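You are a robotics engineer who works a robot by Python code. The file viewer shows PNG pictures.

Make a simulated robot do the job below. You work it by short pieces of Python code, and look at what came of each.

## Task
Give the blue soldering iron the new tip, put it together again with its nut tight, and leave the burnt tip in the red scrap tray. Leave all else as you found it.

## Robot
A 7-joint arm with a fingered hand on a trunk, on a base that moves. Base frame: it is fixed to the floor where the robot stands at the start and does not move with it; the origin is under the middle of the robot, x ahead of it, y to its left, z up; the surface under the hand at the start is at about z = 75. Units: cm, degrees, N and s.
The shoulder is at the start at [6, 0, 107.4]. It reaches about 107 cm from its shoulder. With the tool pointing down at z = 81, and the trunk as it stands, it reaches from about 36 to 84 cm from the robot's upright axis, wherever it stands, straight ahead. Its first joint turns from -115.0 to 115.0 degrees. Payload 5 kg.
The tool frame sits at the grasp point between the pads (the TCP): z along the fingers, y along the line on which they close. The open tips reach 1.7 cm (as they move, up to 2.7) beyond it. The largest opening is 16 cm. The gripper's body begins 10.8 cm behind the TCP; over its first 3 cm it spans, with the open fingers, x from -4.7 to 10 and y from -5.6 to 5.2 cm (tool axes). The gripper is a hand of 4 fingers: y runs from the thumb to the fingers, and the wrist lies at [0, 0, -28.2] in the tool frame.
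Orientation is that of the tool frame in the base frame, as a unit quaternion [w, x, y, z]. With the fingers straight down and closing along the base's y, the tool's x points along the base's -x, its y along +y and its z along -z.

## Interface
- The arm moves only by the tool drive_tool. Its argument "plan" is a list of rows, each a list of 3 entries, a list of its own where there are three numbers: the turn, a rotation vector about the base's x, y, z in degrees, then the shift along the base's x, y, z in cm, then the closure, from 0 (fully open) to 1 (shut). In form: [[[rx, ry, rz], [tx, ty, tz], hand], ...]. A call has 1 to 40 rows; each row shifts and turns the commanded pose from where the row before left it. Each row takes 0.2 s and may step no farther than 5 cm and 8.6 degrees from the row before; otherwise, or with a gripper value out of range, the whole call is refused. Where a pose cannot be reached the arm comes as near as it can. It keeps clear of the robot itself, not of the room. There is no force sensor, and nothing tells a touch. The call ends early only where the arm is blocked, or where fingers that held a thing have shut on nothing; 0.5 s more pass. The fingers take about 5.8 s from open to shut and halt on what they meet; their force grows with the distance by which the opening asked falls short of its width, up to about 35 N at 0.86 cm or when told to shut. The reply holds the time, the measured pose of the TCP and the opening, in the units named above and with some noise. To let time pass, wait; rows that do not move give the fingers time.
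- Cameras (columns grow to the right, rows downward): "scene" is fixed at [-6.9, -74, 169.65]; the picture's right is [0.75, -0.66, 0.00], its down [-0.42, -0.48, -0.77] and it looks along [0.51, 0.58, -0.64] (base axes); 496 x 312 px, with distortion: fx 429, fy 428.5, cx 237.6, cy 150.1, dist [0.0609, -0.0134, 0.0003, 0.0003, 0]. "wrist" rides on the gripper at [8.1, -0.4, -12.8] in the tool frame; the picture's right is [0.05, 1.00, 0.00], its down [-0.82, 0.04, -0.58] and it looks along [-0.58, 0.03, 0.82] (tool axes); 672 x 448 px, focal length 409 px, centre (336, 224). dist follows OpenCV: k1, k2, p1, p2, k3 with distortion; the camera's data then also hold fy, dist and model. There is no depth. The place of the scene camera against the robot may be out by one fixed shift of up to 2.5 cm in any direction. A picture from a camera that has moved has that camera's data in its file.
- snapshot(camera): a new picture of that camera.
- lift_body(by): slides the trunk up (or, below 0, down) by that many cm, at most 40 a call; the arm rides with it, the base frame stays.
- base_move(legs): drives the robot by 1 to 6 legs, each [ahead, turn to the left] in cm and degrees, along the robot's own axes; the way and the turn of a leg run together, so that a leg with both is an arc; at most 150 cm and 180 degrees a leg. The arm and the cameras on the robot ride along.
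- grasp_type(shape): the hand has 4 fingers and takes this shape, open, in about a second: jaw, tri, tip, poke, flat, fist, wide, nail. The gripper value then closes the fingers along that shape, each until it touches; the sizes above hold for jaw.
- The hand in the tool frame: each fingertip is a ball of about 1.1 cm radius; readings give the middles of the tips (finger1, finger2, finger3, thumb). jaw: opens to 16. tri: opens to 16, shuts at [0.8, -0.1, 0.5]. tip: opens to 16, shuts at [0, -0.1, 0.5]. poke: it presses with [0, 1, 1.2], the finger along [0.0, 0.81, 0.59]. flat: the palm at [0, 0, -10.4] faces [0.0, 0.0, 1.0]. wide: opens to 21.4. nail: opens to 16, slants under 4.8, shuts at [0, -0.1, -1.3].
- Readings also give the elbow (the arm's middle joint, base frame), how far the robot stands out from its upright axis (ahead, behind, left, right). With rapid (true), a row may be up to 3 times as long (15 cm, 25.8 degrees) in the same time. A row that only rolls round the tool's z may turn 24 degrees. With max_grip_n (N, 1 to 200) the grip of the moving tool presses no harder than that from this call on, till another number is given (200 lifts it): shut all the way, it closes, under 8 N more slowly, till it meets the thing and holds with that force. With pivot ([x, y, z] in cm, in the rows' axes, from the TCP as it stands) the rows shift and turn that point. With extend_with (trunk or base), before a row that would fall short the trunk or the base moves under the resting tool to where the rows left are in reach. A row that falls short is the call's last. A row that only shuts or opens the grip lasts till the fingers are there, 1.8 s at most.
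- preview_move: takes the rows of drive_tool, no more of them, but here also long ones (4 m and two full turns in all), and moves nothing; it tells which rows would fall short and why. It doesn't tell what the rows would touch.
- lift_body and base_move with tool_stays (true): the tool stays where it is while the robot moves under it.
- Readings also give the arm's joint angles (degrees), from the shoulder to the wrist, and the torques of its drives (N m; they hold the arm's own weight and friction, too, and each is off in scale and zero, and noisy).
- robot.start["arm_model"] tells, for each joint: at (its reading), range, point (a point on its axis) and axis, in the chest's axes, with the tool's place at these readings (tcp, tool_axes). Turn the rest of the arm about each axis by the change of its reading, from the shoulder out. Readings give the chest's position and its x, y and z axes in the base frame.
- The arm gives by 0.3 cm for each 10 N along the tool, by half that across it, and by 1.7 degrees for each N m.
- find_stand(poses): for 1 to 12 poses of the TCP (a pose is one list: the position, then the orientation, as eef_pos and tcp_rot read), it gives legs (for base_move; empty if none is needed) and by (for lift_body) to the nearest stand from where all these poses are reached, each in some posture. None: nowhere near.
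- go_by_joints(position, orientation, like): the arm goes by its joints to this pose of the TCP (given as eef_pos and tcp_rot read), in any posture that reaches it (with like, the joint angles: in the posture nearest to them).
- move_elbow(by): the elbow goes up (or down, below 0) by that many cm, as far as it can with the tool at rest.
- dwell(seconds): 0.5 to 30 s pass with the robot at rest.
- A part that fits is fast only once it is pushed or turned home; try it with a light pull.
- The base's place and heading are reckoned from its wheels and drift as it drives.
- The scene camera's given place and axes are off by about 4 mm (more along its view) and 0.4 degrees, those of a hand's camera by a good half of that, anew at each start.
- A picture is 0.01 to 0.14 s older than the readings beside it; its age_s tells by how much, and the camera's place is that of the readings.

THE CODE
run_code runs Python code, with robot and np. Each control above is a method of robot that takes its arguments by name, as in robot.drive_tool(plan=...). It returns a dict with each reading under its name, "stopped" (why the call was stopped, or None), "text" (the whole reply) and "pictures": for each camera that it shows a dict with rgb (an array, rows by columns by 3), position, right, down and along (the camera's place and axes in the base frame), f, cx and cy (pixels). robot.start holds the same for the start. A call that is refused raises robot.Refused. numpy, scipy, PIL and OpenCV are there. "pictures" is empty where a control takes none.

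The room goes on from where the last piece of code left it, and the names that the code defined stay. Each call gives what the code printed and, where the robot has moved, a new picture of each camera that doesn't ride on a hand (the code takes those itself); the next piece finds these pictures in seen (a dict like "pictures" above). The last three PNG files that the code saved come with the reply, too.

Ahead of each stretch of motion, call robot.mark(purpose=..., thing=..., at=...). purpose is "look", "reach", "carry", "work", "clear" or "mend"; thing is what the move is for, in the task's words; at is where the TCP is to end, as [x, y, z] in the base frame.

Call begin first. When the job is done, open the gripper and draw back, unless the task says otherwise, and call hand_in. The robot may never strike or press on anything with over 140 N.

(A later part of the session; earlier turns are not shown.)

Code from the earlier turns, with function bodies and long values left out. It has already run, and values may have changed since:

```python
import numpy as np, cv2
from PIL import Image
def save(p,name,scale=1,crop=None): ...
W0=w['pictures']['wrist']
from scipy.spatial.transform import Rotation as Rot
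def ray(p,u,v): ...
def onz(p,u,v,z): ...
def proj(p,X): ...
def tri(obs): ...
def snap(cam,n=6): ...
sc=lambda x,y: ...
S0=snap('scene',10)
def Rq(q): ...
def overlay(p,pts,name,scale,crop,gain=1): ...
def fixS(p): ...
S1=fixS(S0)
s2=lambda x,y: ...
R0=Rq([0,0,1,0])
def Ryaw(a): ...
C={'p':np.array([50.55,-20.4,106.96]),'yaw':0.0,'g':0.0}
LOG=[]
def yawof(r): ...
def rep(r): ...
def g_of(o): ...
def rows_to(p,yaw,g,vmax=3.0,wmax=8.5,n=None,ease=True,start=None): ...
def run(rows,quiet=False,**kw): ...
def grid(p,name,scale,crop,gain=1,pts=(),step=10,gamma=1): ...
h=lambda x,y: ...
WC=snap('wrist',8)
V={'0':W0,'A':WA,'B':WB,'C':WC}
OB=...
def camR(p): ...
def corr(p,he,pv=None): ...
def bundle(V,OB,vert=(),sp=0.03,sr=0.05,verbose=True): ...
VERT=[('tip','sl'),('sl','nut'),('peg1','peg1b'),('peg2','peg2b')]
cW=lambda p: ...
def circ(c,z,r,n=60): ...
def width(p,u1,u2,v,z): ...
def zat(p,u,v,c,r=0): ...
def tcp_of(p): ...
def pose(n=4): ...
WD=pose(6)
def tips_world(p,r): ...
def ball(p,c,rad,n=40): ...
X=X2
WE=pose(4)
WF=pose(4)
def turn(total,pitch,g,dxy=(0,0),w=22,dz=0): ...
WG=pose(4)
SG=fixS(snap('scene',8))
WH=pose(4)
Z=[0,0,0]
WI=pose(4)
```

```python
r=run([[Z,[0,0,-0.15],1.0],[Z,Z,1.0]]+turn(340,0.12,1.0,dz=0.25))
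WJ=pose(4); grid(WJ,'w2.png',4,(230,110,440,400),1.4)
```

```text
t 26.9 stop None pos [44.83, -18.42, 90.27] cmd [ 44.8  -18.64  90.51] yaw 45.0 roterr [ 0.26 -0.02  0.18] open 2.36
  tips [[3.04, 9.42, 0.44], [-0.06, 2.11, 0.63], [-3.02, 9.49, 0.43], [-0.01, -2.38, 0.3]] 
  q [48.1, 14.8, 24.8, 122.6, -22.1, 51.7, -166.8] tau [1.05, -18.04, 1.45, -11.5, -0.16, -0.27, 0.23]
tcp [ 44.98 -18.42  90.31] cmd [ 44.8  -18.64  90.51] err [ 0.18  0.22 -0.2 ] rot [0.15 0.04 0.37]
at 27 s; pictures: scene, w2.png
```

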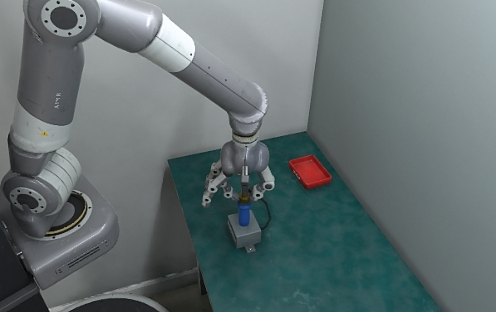

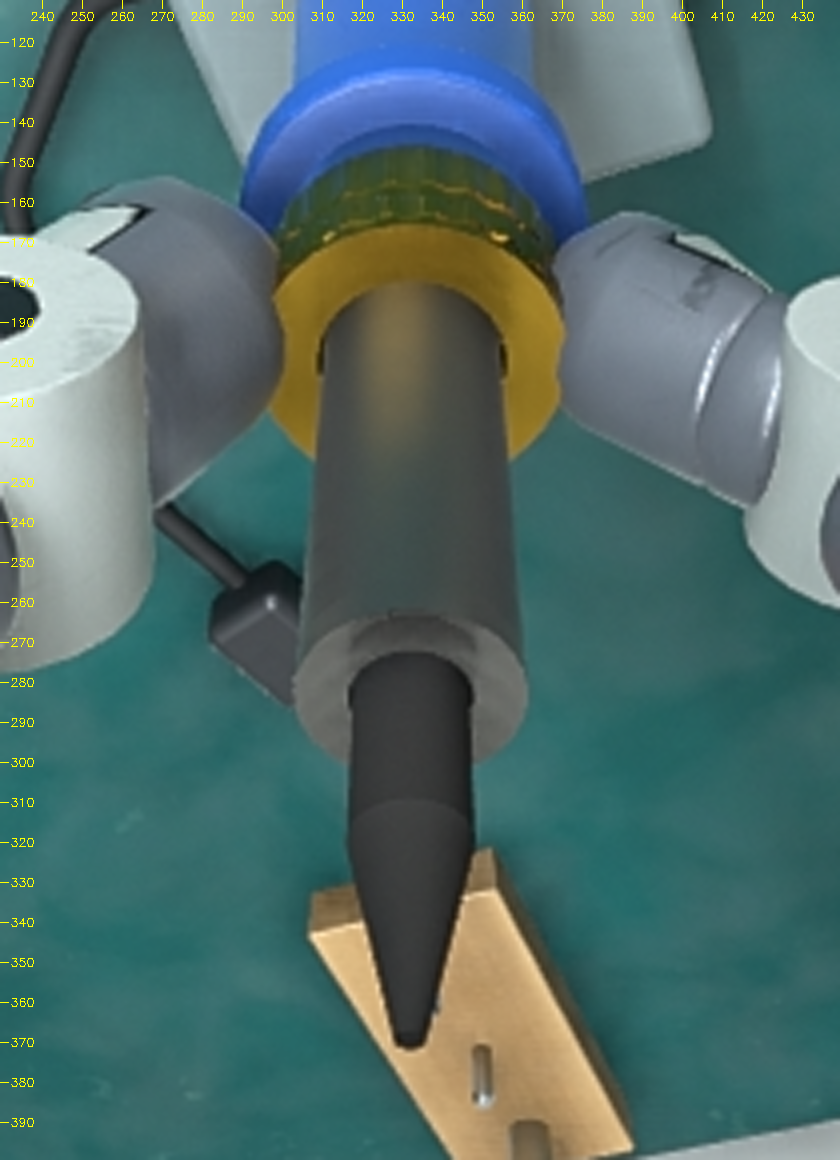

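```python
import matplotlib; matplotlib.use('Agg'); import matplotlib.pyplot as plt
ims=[]
for nm,p,uc in [('D',WD,337.5),('E',WE,334),('F',WF,334),('G',WG,334.5),('H',WH,334),('I',WI,332.5),('J',WJ,332.5)]:
    u=int(round(uc)); a=np.clip(p['rgb'][115:190,u-8:u+8]*1.5,0,255).astype(np.uint8)
    im=cv2.resize(a,None,fx=10,fy=10,interpolation=cv2.INTER_CUBIC); cv2.putText(im,nm,(5,20),0,.7,(255,255,255),2); ims.append(im)
    col=p['rgb'][110:400,u-3:u+4].mean(1); g=np.linalg.norm(np.diff(col,axis=0),axis=1)
    from scipy.signal import find_peaks
    pk,_=find_peaks(g,height=6,prominence=4)
    print(nm,[round(110.5+k+0.5*(g[k-1]-g[k+1])/(g[k-1]-2*g[k]+g[k+1]),1).item() for k in pk])
Image.fromarray(np.hstack(ims)).save('w.png')
```

```text
Traceback (most recent call last):
  File "code22", line 2, in <module>
    import matplotlib; matplotlib.use('Agg'); import matplotlib.pyplot as plt
    ^^^^^^^^^^^^^^^^^
ModuleNotFoundError: No module named 'matplotlib'
at 27 s; pictures: none, as the robot has not moved
```

```python
from scipy.signal import find_peaks
def strips(L):
    ims=[]
    for nm,p,uc in L:
        u=int(round(uc)); a=np.clip(p['rgb'][115:190,u-8:u+8]*1.5,0,255).astype(np.uint8)
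        im=cv2.resize(a,None,fx=10,fy=10,interpolation=cv2.INTER_CUBIC); cv2.putText(im,nm,(5,20),0,.7,(255,255,255),2); ims.append(im)
        col=p['rgb'][110:400,u-3:u+4].mean(1); g=np.linalg.norm(np.diff(col,axis=0),axis=1)
        pk,_=find_peaks(g,height=6,prominence=4)
        print(nm,[round(110.5+k+0.5*(g[k-1]-g[k+1])/(g[k-1]-2*g[k]+g[k+1]),1).item() for k in pk])
    Image.fromarray(np.hstack(ims)).save('w.png')
strips([('D',WD,337.5),('E',WE,334),('F',WF,334),('G',WG,334.5),('H',WH,334),('I',WI,332.5),('J',WJ,332.5)])
```

```text
D [129.6, 132.5, 135.6, 143.4, 146.6, 166.5, 180.7, 270.4, 279.3, 317.6, 379.5, 383.8]
E [122.9, 130.0, 132.5, 135.6, 143.3, 146.6, 166.4, 180.6, 268.5, 277.3, 374.7, 379.5]
F [124.9, 131.5, 133.9, 137.5, 145.3, 149.2, 157.5, 159.5, 165.5, 167.6, 169.4, 183.5, 271.0, 281.1, 376.5, 380.5, 383.9]
G [124.2, 130.5, 132.7, 144.5, 148.7, 157.6, 165.9, 168.4, 182.7, 268.1, 277.6, 315.5, 374.5, 379.0]
H [129.5, 132.4, 135.8, 142.6, 147.4, 155.5, 164.2, 166.5, 180.7, 265.5, 274.4, 368.7, 373.3, 379.6, 382.6]
I [118.8, 126.3, 131.9, 138.7, 142.9, 153.5, 162.5, 176.5, 259.4, 268.6, 362.6, 367.3]
J [126.6, 129.1, 133.2, 140.5, 145.7, 158.5, 165.5, 179.7, 261.5, 263.5, 272.4, 309.5, 367.5, 371.5, 380.6, 386.5]
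at 27 s; pictures: w.png
```

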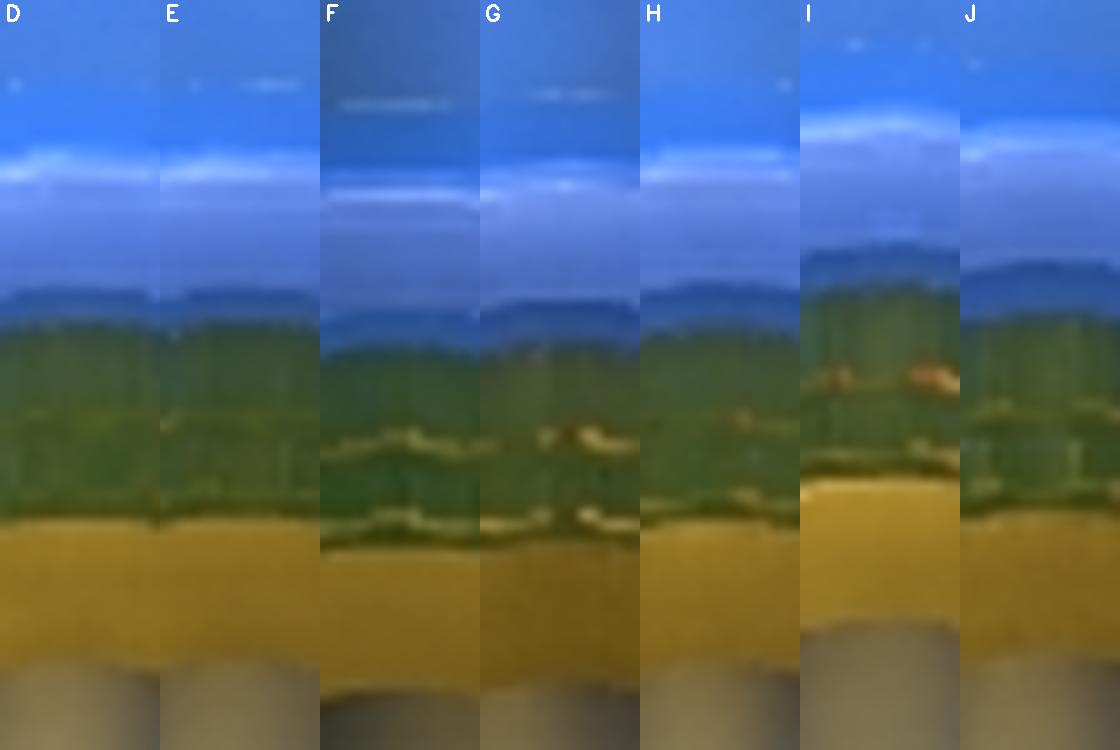

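```python
go=g_of(4.0)
r=run([[Z,[0,0,-0.25],go],[Z,Z,go],[Z,Z,go]]+turn(-340,0,go))
WK=pose(3)
r=run([[Z,Z,1.0]]+turn(340,0.1,1.0,dz=0.3))
WL=pose(4); grid(WL,'w2.png',4,(230,110,440,400),1.4)
strips([('J',WJ,332.5),('K',WK,333),('L',WL,333)])
```

```text
t 31.3 stop None pos [44.92, -18.51, 90.2] cmd [ 44.8  -18.64  90.26] yaw -295.0 roterr [-0.06  0.1  -0.32] open 3.91
  tips [[2.98, 12.5, -1.5], [0.02, 2.99, 0.61], [-2.99, 12.52, -1.44], [0.04, -3.34, 0.43]] 
  q [-0.7, 15.5, -28.9, 122.5, -3.2, 51.7, 156.8] tau [1.88, -15.99, -2.0, -9.23, -0.13, -0.25, 0.19]
tcp [ 44.93 -18.57  90.12] cmd [ 44.8  -18.64  90.26] err [ 0.13  0.07 -0.14] rot [-0.15  0.14 -0.21]
t 36.1 stop None pos [44.86, -18.55, 90.32] cmd [ 44.8  -18.64  90.65] yaw 45.0 roterr [0.11 0.04 0.03] open 2.15
  tips [[3.03, 9.47, 0.51], [-0.08, 2.04, 0.66], [-3.02, 9.37, 0.48], [0.0, -2.23, 0.41]] 
  q [47.4, 14.7, 24.0, 122.5, -22.1, 51.8, -166.7] tau [1.14, -17.21, 1.67, -11.08, -0.03, 0.24, 0.23]
tcp [ 44.97 -18.57  90.32] cmd [ 44.8  -18.64  90.65] err [ 0.17  0.07 -0.34] rot [0.05 0.1  0.09]
J [126.6, 129.1, 133.2, 140.5, 145.7, 158.5, 165.5, 179.7, 261.5, 263.5, 272.4, 309.5, 367.5, 371.5, 380.6, 386.5]
K [127.5, 129.3, 133.3, 140.6, 145.9, 154.6, 156.4, 162.9, 165.5, 179.6, 261.6, 268.1, 272.3, 367.5, 372.3]
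L [126.4, 129.4, 133.1, 139.8, 146.3, 154.8, 163.2, 165.6, 180.4, 261.5, 270.4, 306.5, 364.4, 368.5, 375.8]
at 36 s; pictures: scene, w2.png, w.png
```

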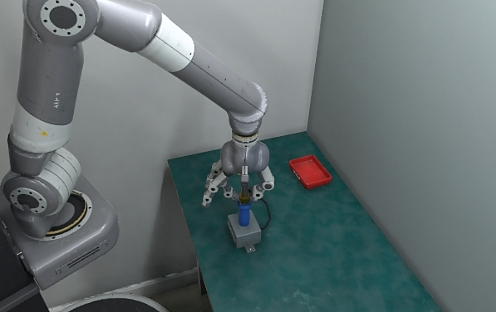

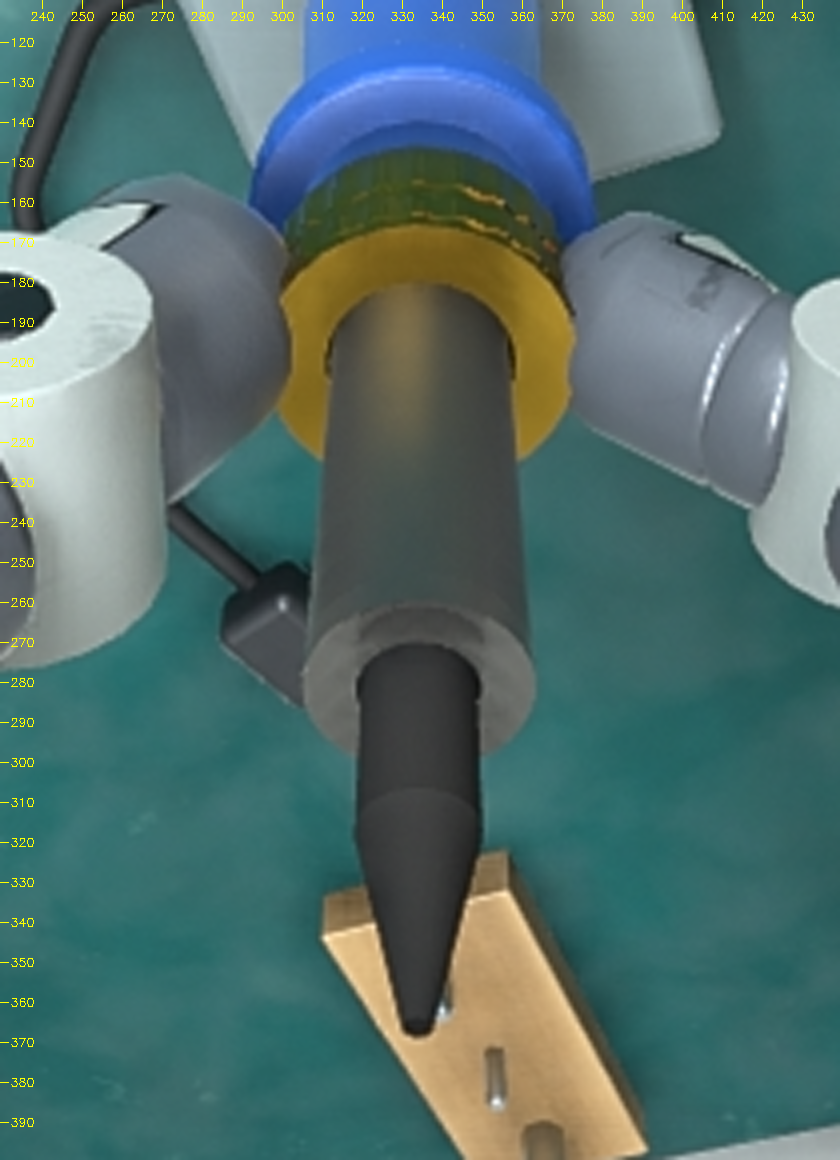

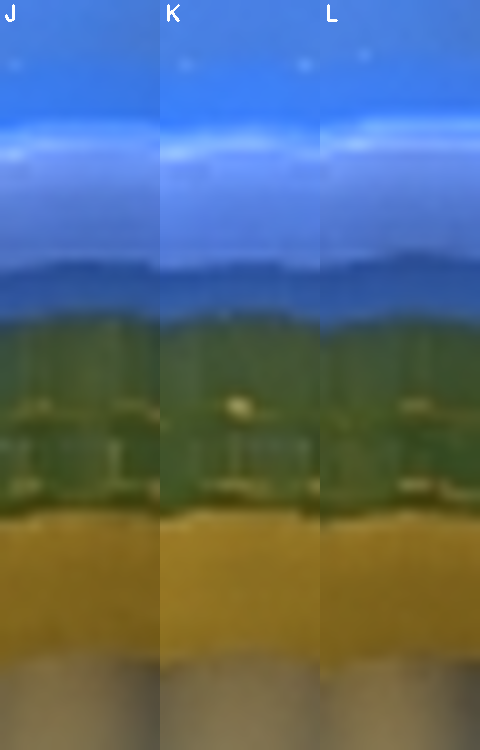

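```python
r=run([[Z,[0,0,0.3],1.0]])
WM=pose(4); grid(WM,'w2.png',4,(230,110,440,400),1.4)
strips([('L',WL,335),('M',WM,335)])
```

```text
t 36.5 stop None pos [44.8, -18.57, 90.39] cmd [ 44.8  -18.64  90.95] yaw 45.0 roterr [ 0.06  0.15 -0.33] open 2.15
  tips [[3.03, 9.47, 0.51], [-0.08, 2.04, 0.66], [-3.02, 9.37, 0.48], [0.0, -2.23, 0.41]] 
  q [47.3, 14.6, 24.0, 122.3, -22.0, 52.2, -166.7] tau [1.1, -19.91, 1.63, -13.04, -0.03, -0.03, 0.2]
tcp [ 45.04 -18.51  90.24] cmd [ 44.8  -18.64  90.95] err [ 0.24  0.13 -0.72] rot [ 0.15  0.19 -0.25]
L [126.4, 129.4, 133.3, 139.7, 146.3, 154.6, 162.8, 165.6, 180.2, 259.5, 261.5, 270.4, 306.5, 364.7, 368.5, 380.4]
M [118.9, 125.7, 128.2, 131.8, 139.2, 145.7, 153.5, 155.5, 161.9, 164.5, 178.8, 259.5, 268.4, 304.5, 365.7, 382.7]
at 36 s; pictures: scene, w2.png, w.png
```

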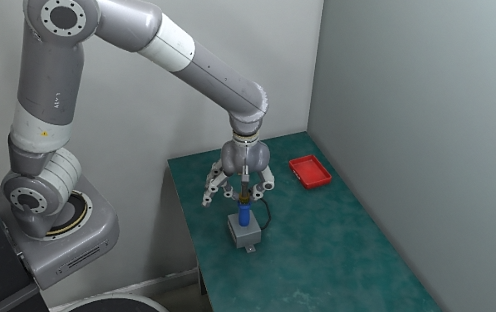

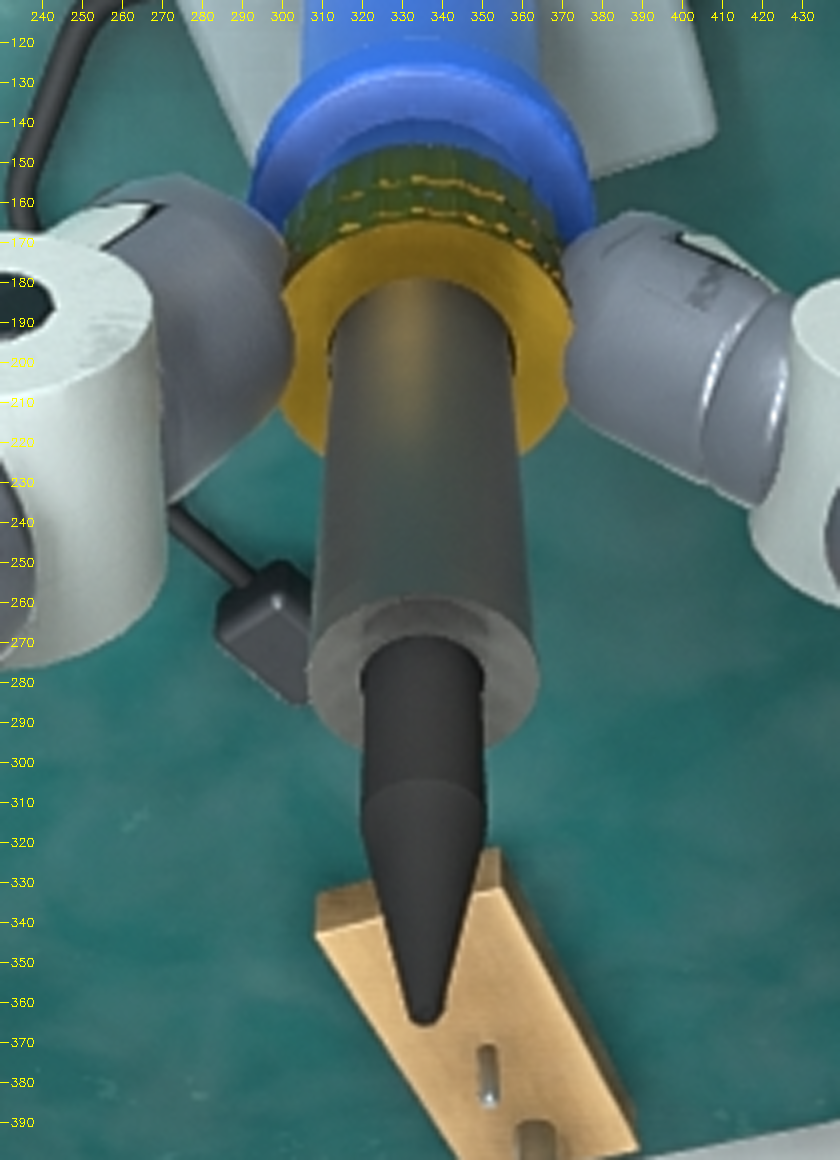

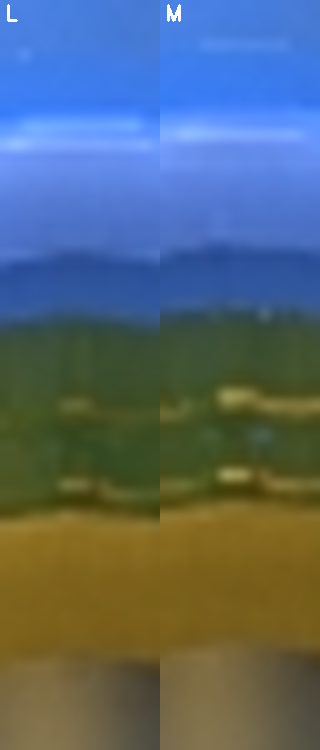

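```python
r=run([[Z,[0,0,-0.6],go],[Z,Z,go],[Z,Z,go]]+turn(-340,0,go))
WK=pose(3)
r=run([[Z,Z,1.0]]+turn(340,0.08,1.0,dz=0.35))
WN=pose(4); grid(WN,'w2.png',4,(230,110,440,400),1.4)
strips([('M',WM,335),('K',WK,333),('N',WN,334)])
```

```text
t 40.9 stop None pos [44.86, -18.49, 90.25] cmd [ 44.8  -18.64  90.35] yaw -295.0 roterr [ 0.06 -0.1  -0.42] open 3.98
  tips [[3.02, 12.28, -1.27], [-0.03, 3.04, 0.71], [-3.0, 12.43, -1.4], [0.0, -3.31, 0.4]] 
  q [-1.0, 15.3, -29.3, 122.6, -2.8, 51.6, 156.6] tau [1.88, -14.72, -1.8, -9.89, -0.21, -0.18, 0.18]
tcp [ 44.95 -18.53  90.16] cmd [ 44.8  -18.64  90.35] err [ 0.15  0.11 -0.19] rot [-0.03 -0.15 -0.44]
t 45.7 stop None pos [44.82, -18.49, 90.41] cmd [ 44.8  -18.64  90.78] yaw 45.0 roterr [0.11 0.04 0.03] open 2.21
  tips [[3.04, 9.58, 0.46], [-0.09, 2.08, 0.54], [-3.01, 9.33, 0.52], [0.06, -2.25, 0.35]] 
  q [46.5, 14.5, 23.1, 122.4, -21.5, 51.9, -167.3] tau [1.74, -19.38, 0.59, -12.37, -0.37, -0.23, 0.24]
tcp [ 45.07 -18.52  90.34] cmd [ 44.8  -18.64  90.78] err [ 0.27  0.12 -0.44] rot [0.27 0.08 0.13]
M [118.9, 125.7, 128.2, 131.8, 139.2, 145.7, 153.5, 155.5, 161.9, 164.5, 178.8, 259.5, 268.4, 304.5, 365.7, 382.7]
K [119.9, 126.7, 129.4, 133.0, 140.5, 146.6, 155.4, 157.5, 166.5, 181.1, 261.5, 263.5, 272.5, 309.5, 368.3, 372.6]
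N [124.5, 127.2, 130.6, 138.4, 145.3, 153.4, 155.5, 161.5, 164.7, 179.3, 257.3, 266.6, 302.5, 358.9, 363.4, 383.6]
at 46 s; pictures: scene, w2.png, w.png
```

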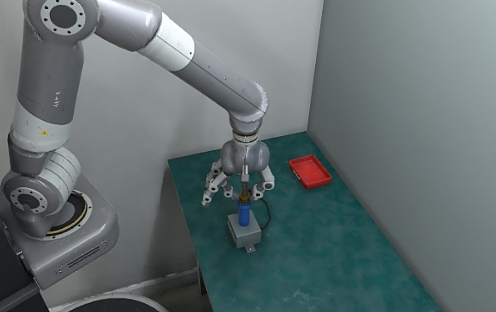

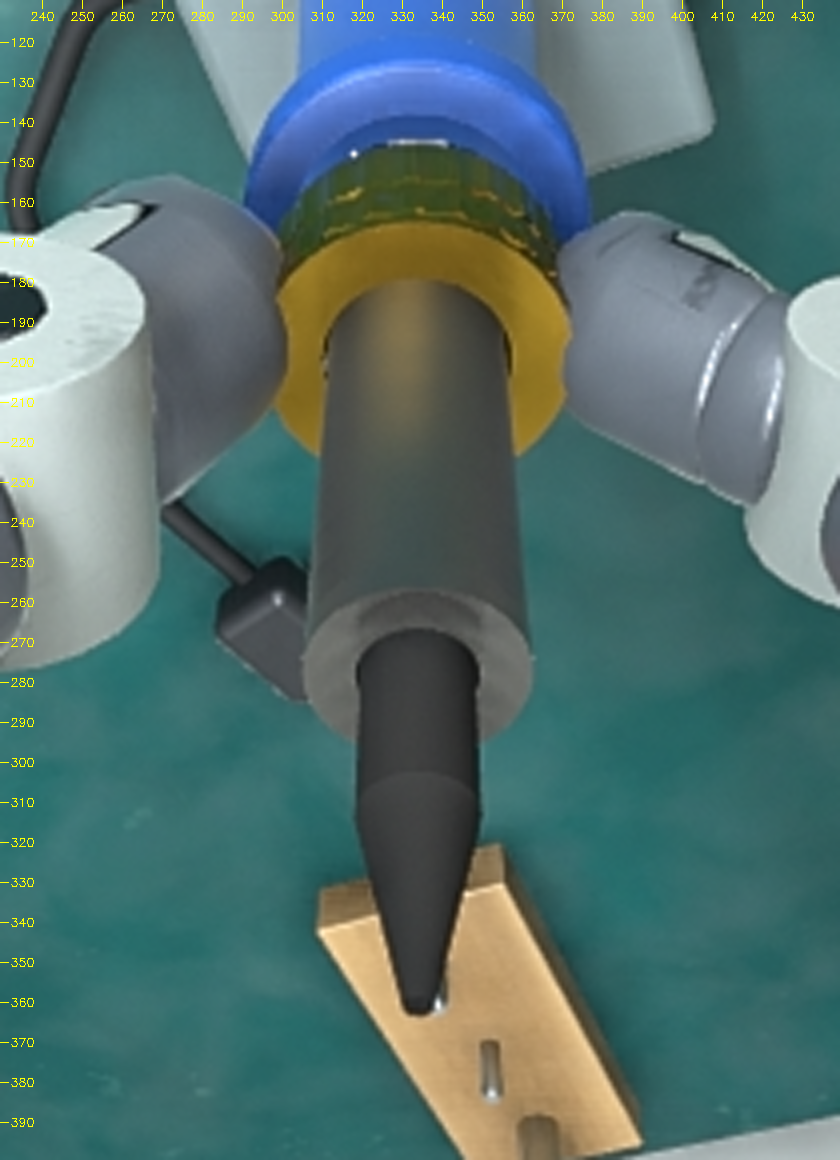

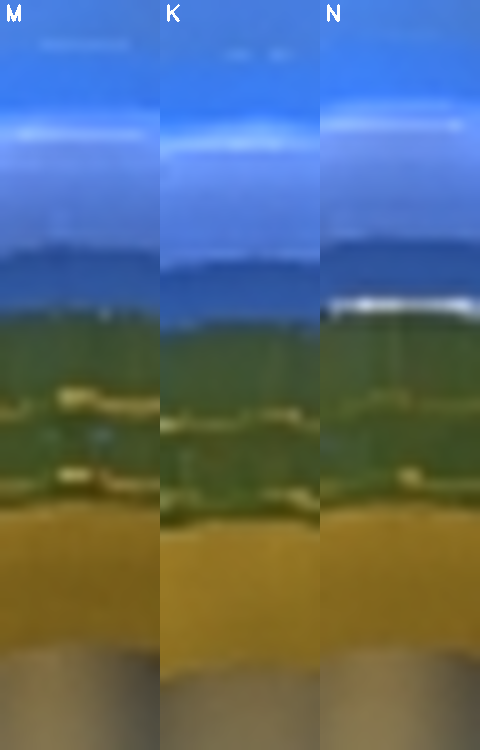

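```python
r=run([[Z,[0,0,-0.35],go],[Z,Z,go],[Z,Z,go]]+turn(-340,0,go))
WK=pose(3)
r=run([[Z,Z,1.0]]+turn(340,0.08,1.0,dz=0.35))
WO=pose(4); grid(WO,'w2.png',4,(230,110,440,400),1.4)
strips([('N',WN,334),('K',WK,333),('O',WO,334)])
```

```text
t 50.0 stop None pos [44.83, -18.64, 90.43] cmd [ 44.8  -18.64  90.43] yaw -295.0 roterr [ 0.04  0.16 -0.58] open 3.96
  tips [[2.99, 12.38, -1.4], [0.04, 2.98, 0.7], [-3.03, 12.33, -1.25], [-0.06, -3.18, 0.39]] 
  q [-1.7, 15.5, -30.3, 122.4, -2.6, 52.2, 156.1] tau [1.65, -15.23, -2.04, -9.56, -0.19, -0.25, 0.15]
tcp [ 44.89 -18.63  90.41] cmd [ 44.8  -18.64  90.43] err [ 0.09  0.01 -0.01] rot [ 0.13  0.03 -0.53]
t 54.9 stop None pos [44.8, -18.63, 90.7] cmd [ 44.8  -18.64  90.85] yaw 45.0 roterr [-0.04  0.11 -0.08] open 2.39
  tips [[2.98, 9.5, 0.44], [0.02, 1.97, 0.58], [-3.01, 10.12, 0.27], [0.08, -2.42, 0.28]] 
  q [46.1, 14.1, 22.6, 122.3, -21.5, 52.5, -167.6] tau [0.54, -15.36, 0.69, -9.57, -0.02, -0.27, 0.2]
tcp [ 44.8  -18.45  90.75] cmd [ 44.8  -18.64  90.85] err [ 0.    0.19 -0.11] rot [0.01 0.16 0.15]
N [124.5, 127.2, 130.6, 138.4, 145.3, 153.4, 155.5, 161.5, 164.7, 179.3, 257.3, 266.6, 302.5, 358.9, 363.4, 383.6]
K [126.8, 129.4, 133.2, 140.5, 147.5, 156.5, 158.5, 164.9, 167.5, 181.6, 260.4, 269.9, 306.4, 367.5]
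O [123.6, 125.8, 129.8, 137.4, 144.1, 147.4, 156.8, 164.9, 167.5, 181.5, 250.3, 259.6, 294.3, 352.4, 358.5, 361.5, 380.4, 386.2]
at 55 s; pictures: scene, w2.png, w.png
```

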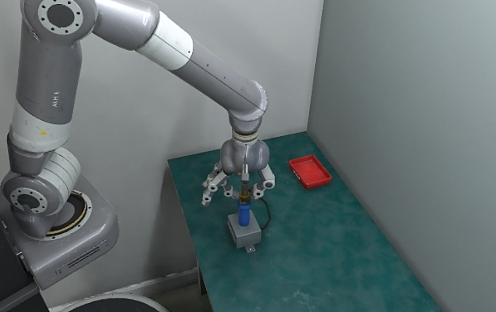

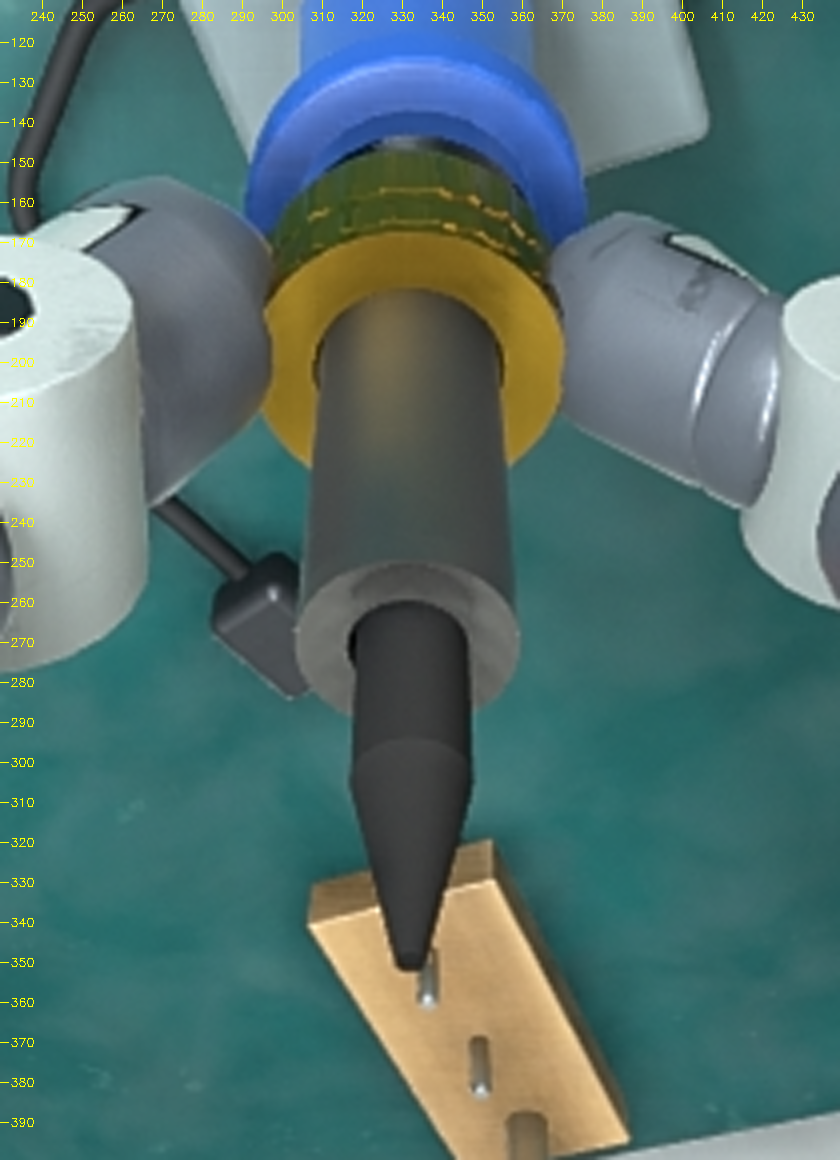

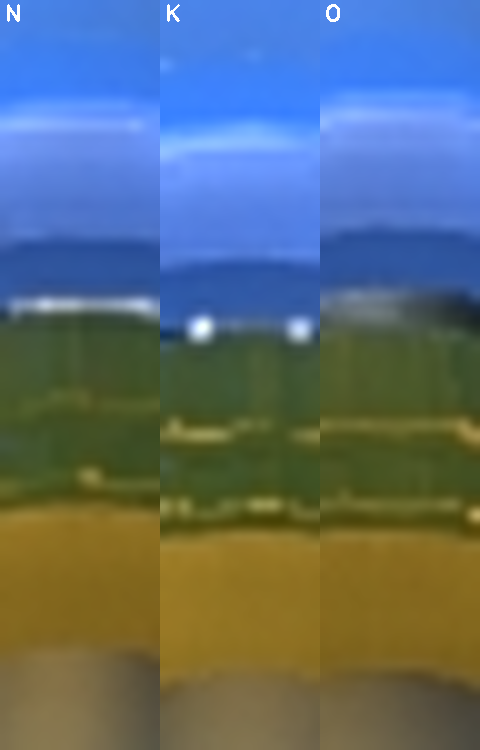

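```python
robot.mark(purpose='carry',thing='nut',at=[62.6,1.4,78.0])
r=run(rows_to(C['p']+[0,0,3.6],45,1.0,vmax=0.7))
WP=pose(4); grid(WP,'w2.png',4,(230,70,440,300),1.4)
```

```text
t 56.7 stop None pos [44.9, -18.55, 94.41] cmd [ 44.8  -18.64  94.45] yaw 45.0 roterr [ 0.    0.   -0.33] open 2.32
  tips [[3.02, 9.4, 0.54], [-0.05, 2.1, 0.61], [-2.94, 9.61, 0.4], [0.05, -2.54, 0.35]] 
  q [46.7, 10.5, 23.0, 120.2, -21.0, 58.8, -171.1] tau [1.17, -14.17, 0.75, -10.79, -0.15, -0.09, 0.18]
tcp [ 45.01 -18.53  94.44] cmd [ 44.8  -18.64  94.45] err [ 0.21  0.11 -0.01] rot [ 0.    0.08 -0.23]
at 57 s; pictures: scene, w2.png
```

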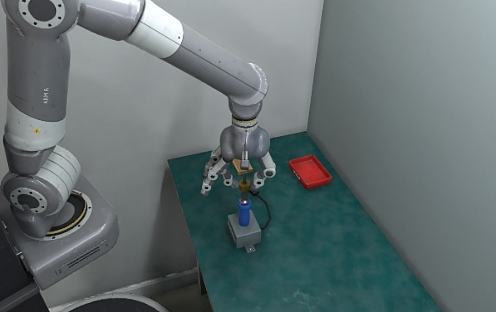

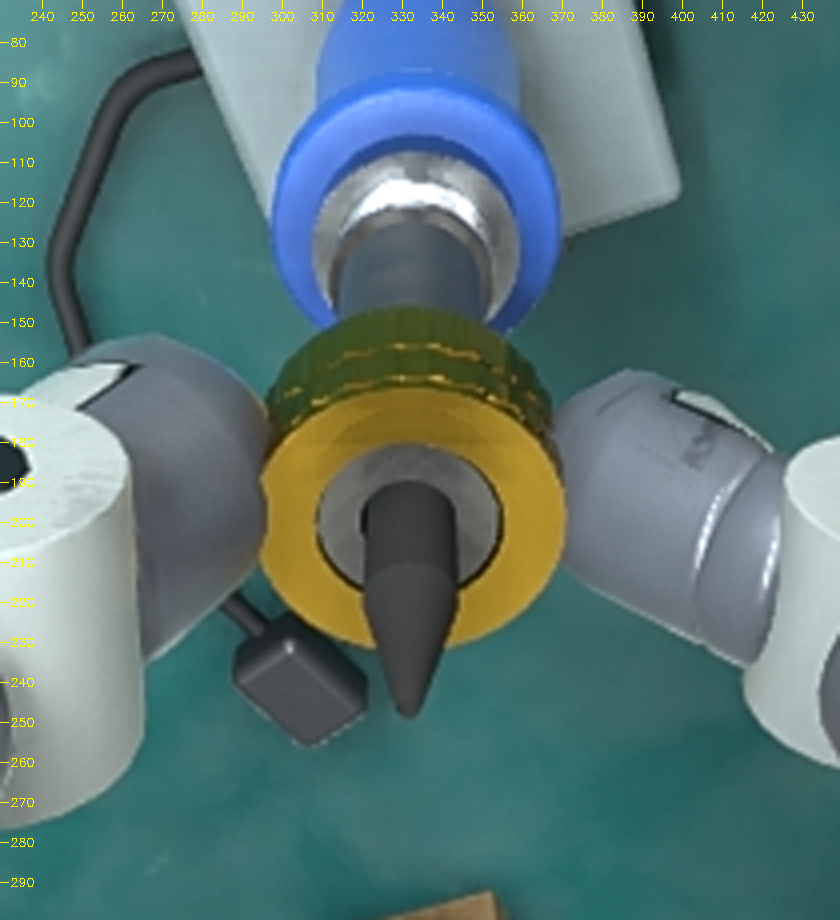

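```python
U=(X['peg2']-X['peg1'])[:2]; U/=np.linalg.norm(U); N=np.array([U[1],-U[0]]); print(U,np.degrees(np.arctan2(U[1],U[0])))
un=lambda P:np.array([(P[:2]-X['peg1'][:2])@U,(P[:2]-X['peg1'][:2])@N])
print('table edge',un(onz(cW(WC),300,388,75.3)),un(onz(cW(WC),436,390,75.3)))
print('scene edge',un(onz(S1,167,159,75.3)),un(onz(S1,307,131,75.3)))
print('floor',[un(onz(S1,u,v,0)) for u,v in [(190,275),(150,285)]])
print('corner',tri([(S1,307,131),(cW(W0),461.5,325)]))
# wall corner line: vertical
o1,d1=ray(S1,318,40); o2,d2=ray(cW(W0),495,425)
t=np.linalg.solve(np.stack([d1[:2],-d2[:2]],1),(o2-o1)[:2]); print(o1+d1*t[0],un(o1+d1*t[0]))
grid(S0,'s.png',5,(40,200,240,312),1.6)
print('tray',[onz(cW(W0),u/2,v/2,77.2) for u,v in [(688,420),(855,483),(793,571),(641,523)]])
```

```text
[0.37 0.93] 68.57564622243875
table edge [12.78 -5.02] [ 13.15 -21.75]
scene edge [ 13.01 -22.16] [11.08 28.65]
floor [array([ 18.72, -18.14]), array([ 19.88, -36.09])]
corner (array([96.99,  4.01, 72.01]), [0.081, 0.081])
[ 96.3    3.9  108.38] [14.64 30.45]
tray [array([ 70.84, -18.14,  77.2 ]), array([75.23, -6.86, 77.2 ]), array([83.35, -9.84, 77.2 ]), array([ 79.42, -20.81,  77.2 ])]
at 57 s; pictures: s.png
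```

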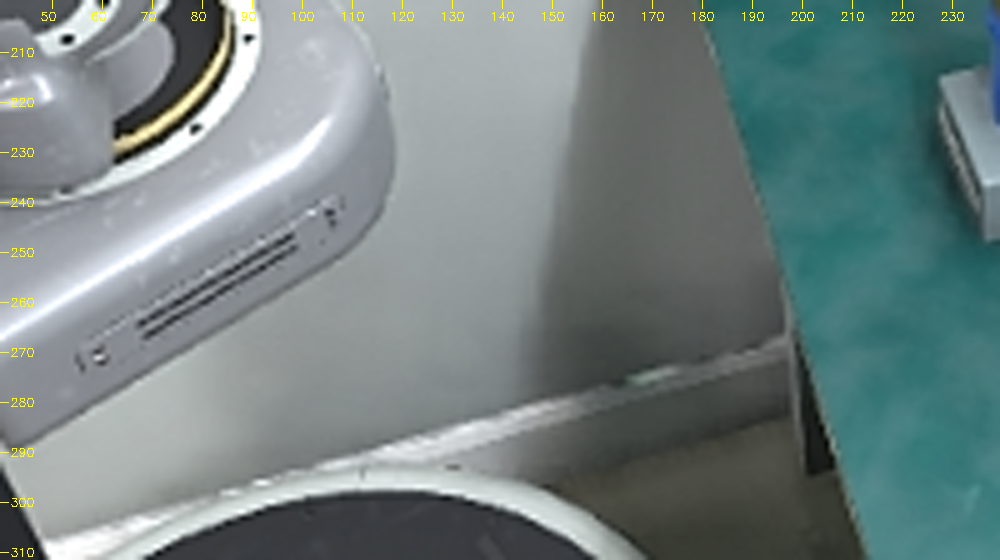

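```python
def path(wps,g,vmax=3.5,v0=0.8,v1=0.6,acc=0.8,rad=3.0,wmax=8.0):
    """wps: list of (x,y,z,yaw[,lean]); rounded corners, eased speed"""
    P=[np.r_[C['p'],C['yaw'],C.get('lean',0)]]+[np.r_[w,[C.get('lean',0)]*(5-len(w))].astype(float) for w in wps]
    pts=[P[0]]
    for i in range(1,len(P)-1):
        a,b,c=P[i-1:i+2]; la=np.linalg.norm((b-a)[:3]); lc=np.linalg.norm((c-b)[:3])
        ri=rad[i-1] if hasattr(rad,'__len__') else rad
        s=b+(a-b)*min(ri/la,.5 if i>1 else 1); e=b+(c-b)*min(ri/lc,.5 if i<len(P)-2 else 1)
        pts+=list(np.linspace(pts[-1],s,40)[1:])
        pts+=[(1-t)**2*s+2*t*(1-t)*b+t*t*e for t in np.linspace(0,1,30)[1:]]
    pts+=list(np.linspace(pts[-1],P[-1],40)[1:]); pts=np.array(pts)
    d=np.diff(pts,axis=0); ds=np.maximum(np.linalg.norm(d[:,:3],axis=1),np.linalg.norm(d[:,3:],axis=1)/wmax*vmax)+1e-9
    s=np.r_[0,np.cumsum(ds)]; sm=(s[1:]+s[:-1])/2
    v=np.minimum(vmax,np.minimum(np.sqrt(v0**2+2*acc*sm),np.sqrt(v1**2+2*acc*(s[-1]-sm))))
    t=np.r_[0,np.cumsum(ds/v)]; n=int(np.ceil(t[-1])); tt=np.linspace(0,t[-1],n+1)
    Q=np.stack([np.interp(tt,t,pts[:,k]) for k in range(5)],1)
    rows=[]
    for a,b in zip(Q[:-1],Q[1:]):
        rv=(Rful(b[3],b[4])*Rful(a[3],a[4]).inv()).as_rotvec(degrees=True)
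        rows.append([[float(x) for x in rv],[float(x) for x in (b-a)[:3]],float(g)])
    return rows,Q
def Rful(yaw,lean): return Rot.from_euler('z',yaw,degrees=True)*Rot.from_euler('y',-lean,degrees=True)*R0
C['lean']=0.0
def Rcmd(): return Rful(C['yaw'],C['lean'])
def yawof(r): return (Rq(r['tcp_rot'])*Rcmd().inv()).as_rotvec(degrees=True)
def pose(n=4):
    p=snap('wrist',n); P,Rt=tcp_of(p)
    print('tcp',P,'cmd',C['p'],'err',P-C['p'],'rot',(Rt*Rcmd().inv()).as_rotvec(degrees=True)); p['cmd']=dict(C); p['r']=LOG[-1]; return p
def go_path(wps,g,pre=(),kw={},**k):
    rows,Q=path(wps,g,**k); rows=list(pre)+rows; assert len(rows)<=40,len(rows)
    pv=robot.preview_move(plan=rows)['text']
    if not pv.startswith('every row'): print(pv); return None
    r=robot.drive_tool(plan=rows,**kw)
    C.update(p=Q[-1,:3].copy(),yaw=float(Q[-1,3]),lean=float(Q[-1,4]),g=g); rep(r)
    if r['stopped']: print(r['text'])
    return r
print(Rful(0,20).apply([0,0,1]))
robot.mark(purpose='carry',thing='nut',at=[50,-1,77.1])
r=go_path([(44.8,-18.64,101.5,40),(50,-1,97,50),(50,-1,80.5,50)],1.0,rad=[2,6],acc=0.4)
WQ=pose(6); save(WQ,'w.png',2)
```

```text
[ 0.34  0.   -0.94]
t 60.5 stop None pos [49.94, -1.05, 80.48] cmd [50.  -1.  80.5] yaw 50.0 roterr [ 0.21  0.1  -0.1 ] open 2.31
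  tips [[3.05, 9.32, 0.46], [0.0, 2.15, 0.7], [-3.07, 9.31, 0.44], [-0.03, -2.43, 0.23]] 
  q [25.2, 28.6, 27.0, 123.4, -32.9, 38.3, -131.1] tau [1.54, -18.94, 3.06, -7.49, 0.02, -0.31, 0.18]
tcp [50.04 -1.   80.47] cmd [50.  -1.  80.5] err [ 0.04 -0.   -0.03] rot [ 0.21  0.01 -0.14]
at 60 s; pictures: scene, w.png
```

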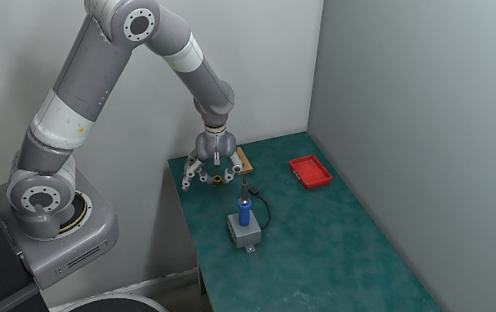

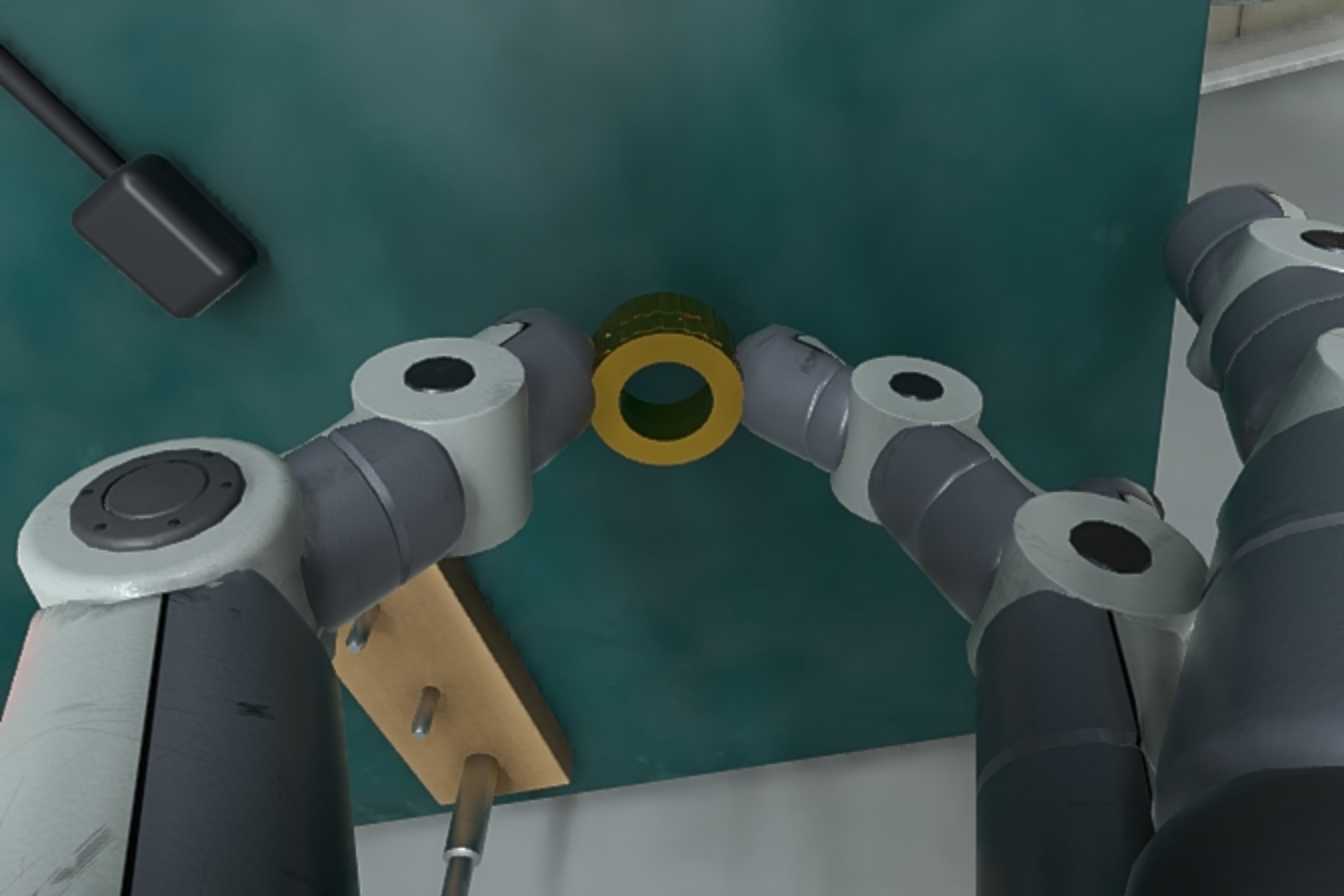

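```python
grid(WQ,'w.png',6,(150,265,310,448),1.3)
```

```text
at 60 s; pictures: w.png
```

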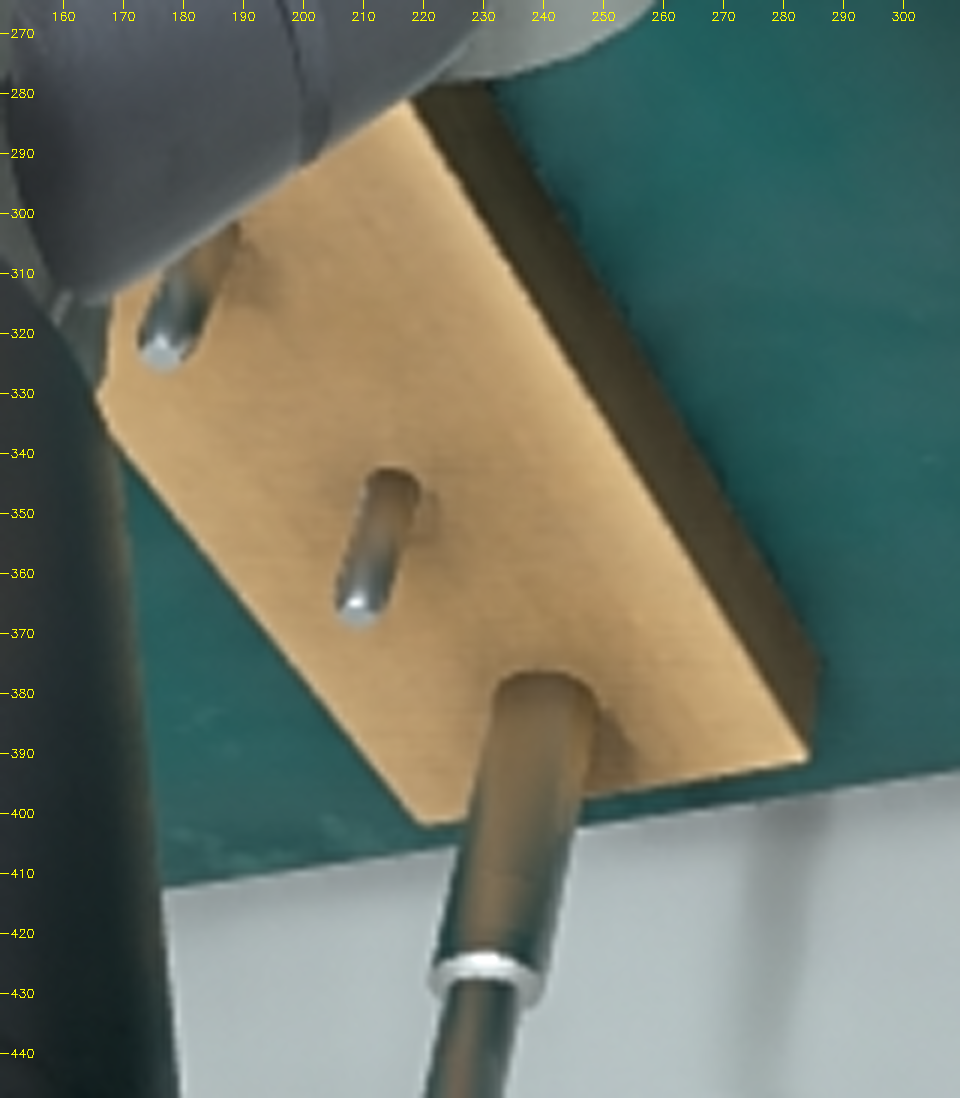

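```python
V['Q']=WQ; V['P']=WP; V['N']=WN; V['I']=WI
OB['peg1']+=[('Q',176.3,323.6),('I',240.2,353.7)]; OB['peg2']+=[('Q',209.0,366.8),('N',352.2,383.6),('I',245.8,378.3)]; OB['peg2b']+=[('Q',214.8,345.6),('N',351.8,370.8)]
OB['bd3']=[('C',275.2,384.5),('Q',284.3,391.2),('N',392,395.7),('I',277.5,397.5)]
OB['bd4']=[('C',232.2,384.3),('Q',219.6,402.5)]
OB['bd1']+=[('N',355.5,330.3),('I',267,326.3)]; OB['bd2']+=[('N',308,342)]
OB['bd1b']=[('C',267.5,303.5),('A',573,54.5),('0',514.3,126),('D',292.2,324),('N',355,320.5),('I',268.5,316.5)]
OB['bd2b']=[('C',218.7,303.4),('A',566.5,102.5),('0',487.8,162),('D',242.8,327.3),('N',308.5,332.3)]
OB['ntsh']=[('C',246.5,400.7),('Q',230.4,428.6)]
OB['ntb']=[('C',251.8,374.5),('Q',240.6,382.0)]
OB['tip']+=[('P',331.7,246.3),('N',333.8,361.1),('I',331.7,364.9)]
OB['sl']+=[('N',334.2,278),('I',332,279.7)]
VERT+=[('bd1','bd1b'),('bd2','bd2b'),('ntsh','ntb')]
HE2,PV2,X2=bundle(V,OB,VERT,sp=0.1,sr=0.12)
```

```text
cost 40.20233055936332 he [ 0.04  0.22  0.16 -0.14 -0.   -0.06  0.25] [0.05 0.11 0.13 0.13 0.12 0.16 0.26]
{'0': array([-0.01, -0.04,  0.02, -0.03,  0.01, -0.  ]), 'A': array([-0.  , -0.09,  0.07, -0.01, -0.07,  0.03]), 'B': array([ 0.02, -0.03, -0.01,  0.  ,  0.  ,  0.01]), 'C': array([ 0.09, -0.04,  0.06,  0.01,  0.05,  0.08]), 'D': array([ 0.03,  0.02, -0.06, -0.04, -0.02, -0.09]), 'Q': array([-0.  , -0.03, -0.  , -0.02,  0.01,  0.01]), 'P': array([-0.03,  0.05,  0.01,  0.01,  0.01,  0.01]), 'N': array([-0.06,  0.12, -0.02, -0.17, -0.11, -0.41]), 'I': array([-0.04,  0.05, -0.07,  0.15,  0.11,  0.39])}
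tip [ 44.99 -18.55  97.49] [('A', array([-0.15, -0.15])), ('B', array([0.11, 0.01])), ('C', array([-0.13,  0.04])), ('D', array([-0.15, -0.05])), ('P', array([0.05, 0.01])), ('N', array([0.25, 0.13])), ('I', array([-0.02, -0.1 ]))]
sl [ 44.99 -18.55  94.82] [('A', array([-0.16,  0.09])), ('B', array([-0.12, -0.09])), ('C', array([-0.1 ,  0.31])), ('D', array([ 0.21, -0.12])), ('N', array([ 0.08, -0.12])), ('I', array([-0.2 ,  0.01]))]
nut [ 44.99 -18.54  90.35] [('A', array([0.14, 0.17])), ('B', array([0.11, 0.05])), ('C', array([ 0.12, -0.51])), ('D', array([0.04, 0.35]))]
scrA [ 42.98 -23.36  76.26] [('A', array([-0.31,  0.17])), ('B', array([-0.3 , -0.12]))]
scrB [ 47.02 -13.83  76.1 ] [('A', array([-0.03,  0.01])), ('B', array([-0.03, -0.01]))]
peg1 [62.62  1.33 78.3 ] [('0', array([-0.03,  0.2 ])), ('A', array([0.08, 0.06])), ('C', array([-0.15, -0.3 ])), ('D', array([ 0.31, -0.14])), ('Q', array([-0.16,  0.13])), ('I', array([0.35, 0.04]))]
peg2 [64.09  5.05 78.28] [('0', array([0.31, 0.52])), ('A', array([-0.18,  0.01])), ('C', array([ 0.04, -0.38])), ('D', array([-0.13,  0.1 ])), ('Q', array([-0.14, -0.23])), ('N', array([0.03, 0.21])), ('I', array([0.53, 0.19]))]
peg1b [62.62  1.33 76.75] [('0', array([0.06, 0.03])), ('A', array([ 0.01, -0.07])), ('C', array([-0.13,  0.05])), ('D', array([ 0.03, -0.09]))]
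peg2b [64.09  5.05 76.76] [('0', array([-0.02, -0.04])), ('A', array([-0.05, -0.14])), ('C', array([-0.09, -0.04])), ('D', array([-0.18, -0.07])), ('Q', array([0.1 , 0.05])), ('N', array([-0.05,  0.16]))]
bd1 [59.54  0.35 76.76] [('0', array([ 0.35, -0.21])), ('A', array([-0.17,  0.05])), ('C', array([0.09, 0.21])), ('D', array([-0.01, -0.19])), ('N', array([-0.18, -0.07])), ('I', array([-0.39,  0.07]))]
bd2 [64.21 -1.41 76.7 ] [('0', array([-0.02,  0.06])), ('A', array([-0.03, -0.2 ])), ('C', array([0.2 , 0.04])), ('D', array([-0.21,  0.09])), ('N', array([ 0.29, -0.03]))]
bx1 [ 49.7  -16.28  80.27] [('0', array([-0.72,  0.79])), ('A', array([0.38, 0.81])), ('C', array([0.36, 0.38])), ('D', array([ 0.99, -0.55]))]
bx2 [ 46.56 -23.43  80.51] [('A', array([0.02, 0.26])), ('B', array([ 0.1 , -0.12])), ('C', array([ 0.28, -0.  ]))]
bx3 [ 43.39 -13.61  80.33] [('B', array([-0.51,  0.46])), ('C', array([-0.29,  0.45])), ('D', array([-0.31, -0.61]))]
bx4 [ 40.37 -20.78  80.48] [('A', array([-0.44, -0.32])), ('C', array([-0.31,  0.19]))]
bd3 [63.87 11.42 76.8 ] [('C', array([ 0.47, -0.09])), ('Q', array([0.27, 0.22])), ('N', array([-1.7 ,  0.07])), ('I', array([0.84, 0.07]))]
bd4 [68.65  9.75 76.68] [('C', array([-0.  ,  0.06])), ('Q', array([-0.  , -0.04]))]
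bd1b [59.55  0.34 75.53] [('C', array([0.06, 0.2 ])), ('A', array([ 0.31, -0.32])), ('0', array([-0.31, -0.39])), ('D', array([0.06, 0.07])), ('N', array([-0.2 , -0.08])), ('I', array([-0.27,  0.01]))]
bd2b [64.21 -1.41 75.45] [('C', array([-0.17,  0.01])), ('A', array([0.28, 0.59])), ('0', array([-0.38, -0.27])), ('D', array([-0.24,  0.1 ])), ('N', array([ 0.52, -0.33]))]
ntsh [65.61  8.81 79.95] [('C', array([0.09, 0.32])), ('Q', array([ 0.16, -0.13]))]
ntb [65.61  8.81 76.73] [('C', array([-0.08, -0.04])), ('Q', array([-0.22, -0.03]))]
at 60 s; pictures: none, as the robot has not moved
```

```python
r=go_path([(50,-1,76.95,50)],1.0,vmax=1.0,v0=0.5,v1=0.15,acc=0.2)
WR=pose(4); save(WR,'w.png',2)
```

```text
t 62.0 stop None pos [49.9, -0.87, 76.93] cmd [50.   -1.   76.95] yaw 50.0 roterr [ 0.21  0.1  -0.1 ] open 2.31
  tips [[3.01, 9.38, 0.41], [0.0, 2.15, 0.7], [-3.07, 9.31, 0.44], [-0.03, -2.43, 0.23]] 
  q [22.5, 33.0, 23.9, 123.2, -35.2, 33.4, -126.7] tau [0.95, -19.92, 2.75, -6.67, -0.12, -0.25, 0.22]
tcp [50.09 -0.98 76.91] cmd [50.   -1.   76.95] err [ 0.09  0.02 -0.04] rot [ 0.26  0.05 -0.16]
at 62 s; pictures: scene, w.png
```

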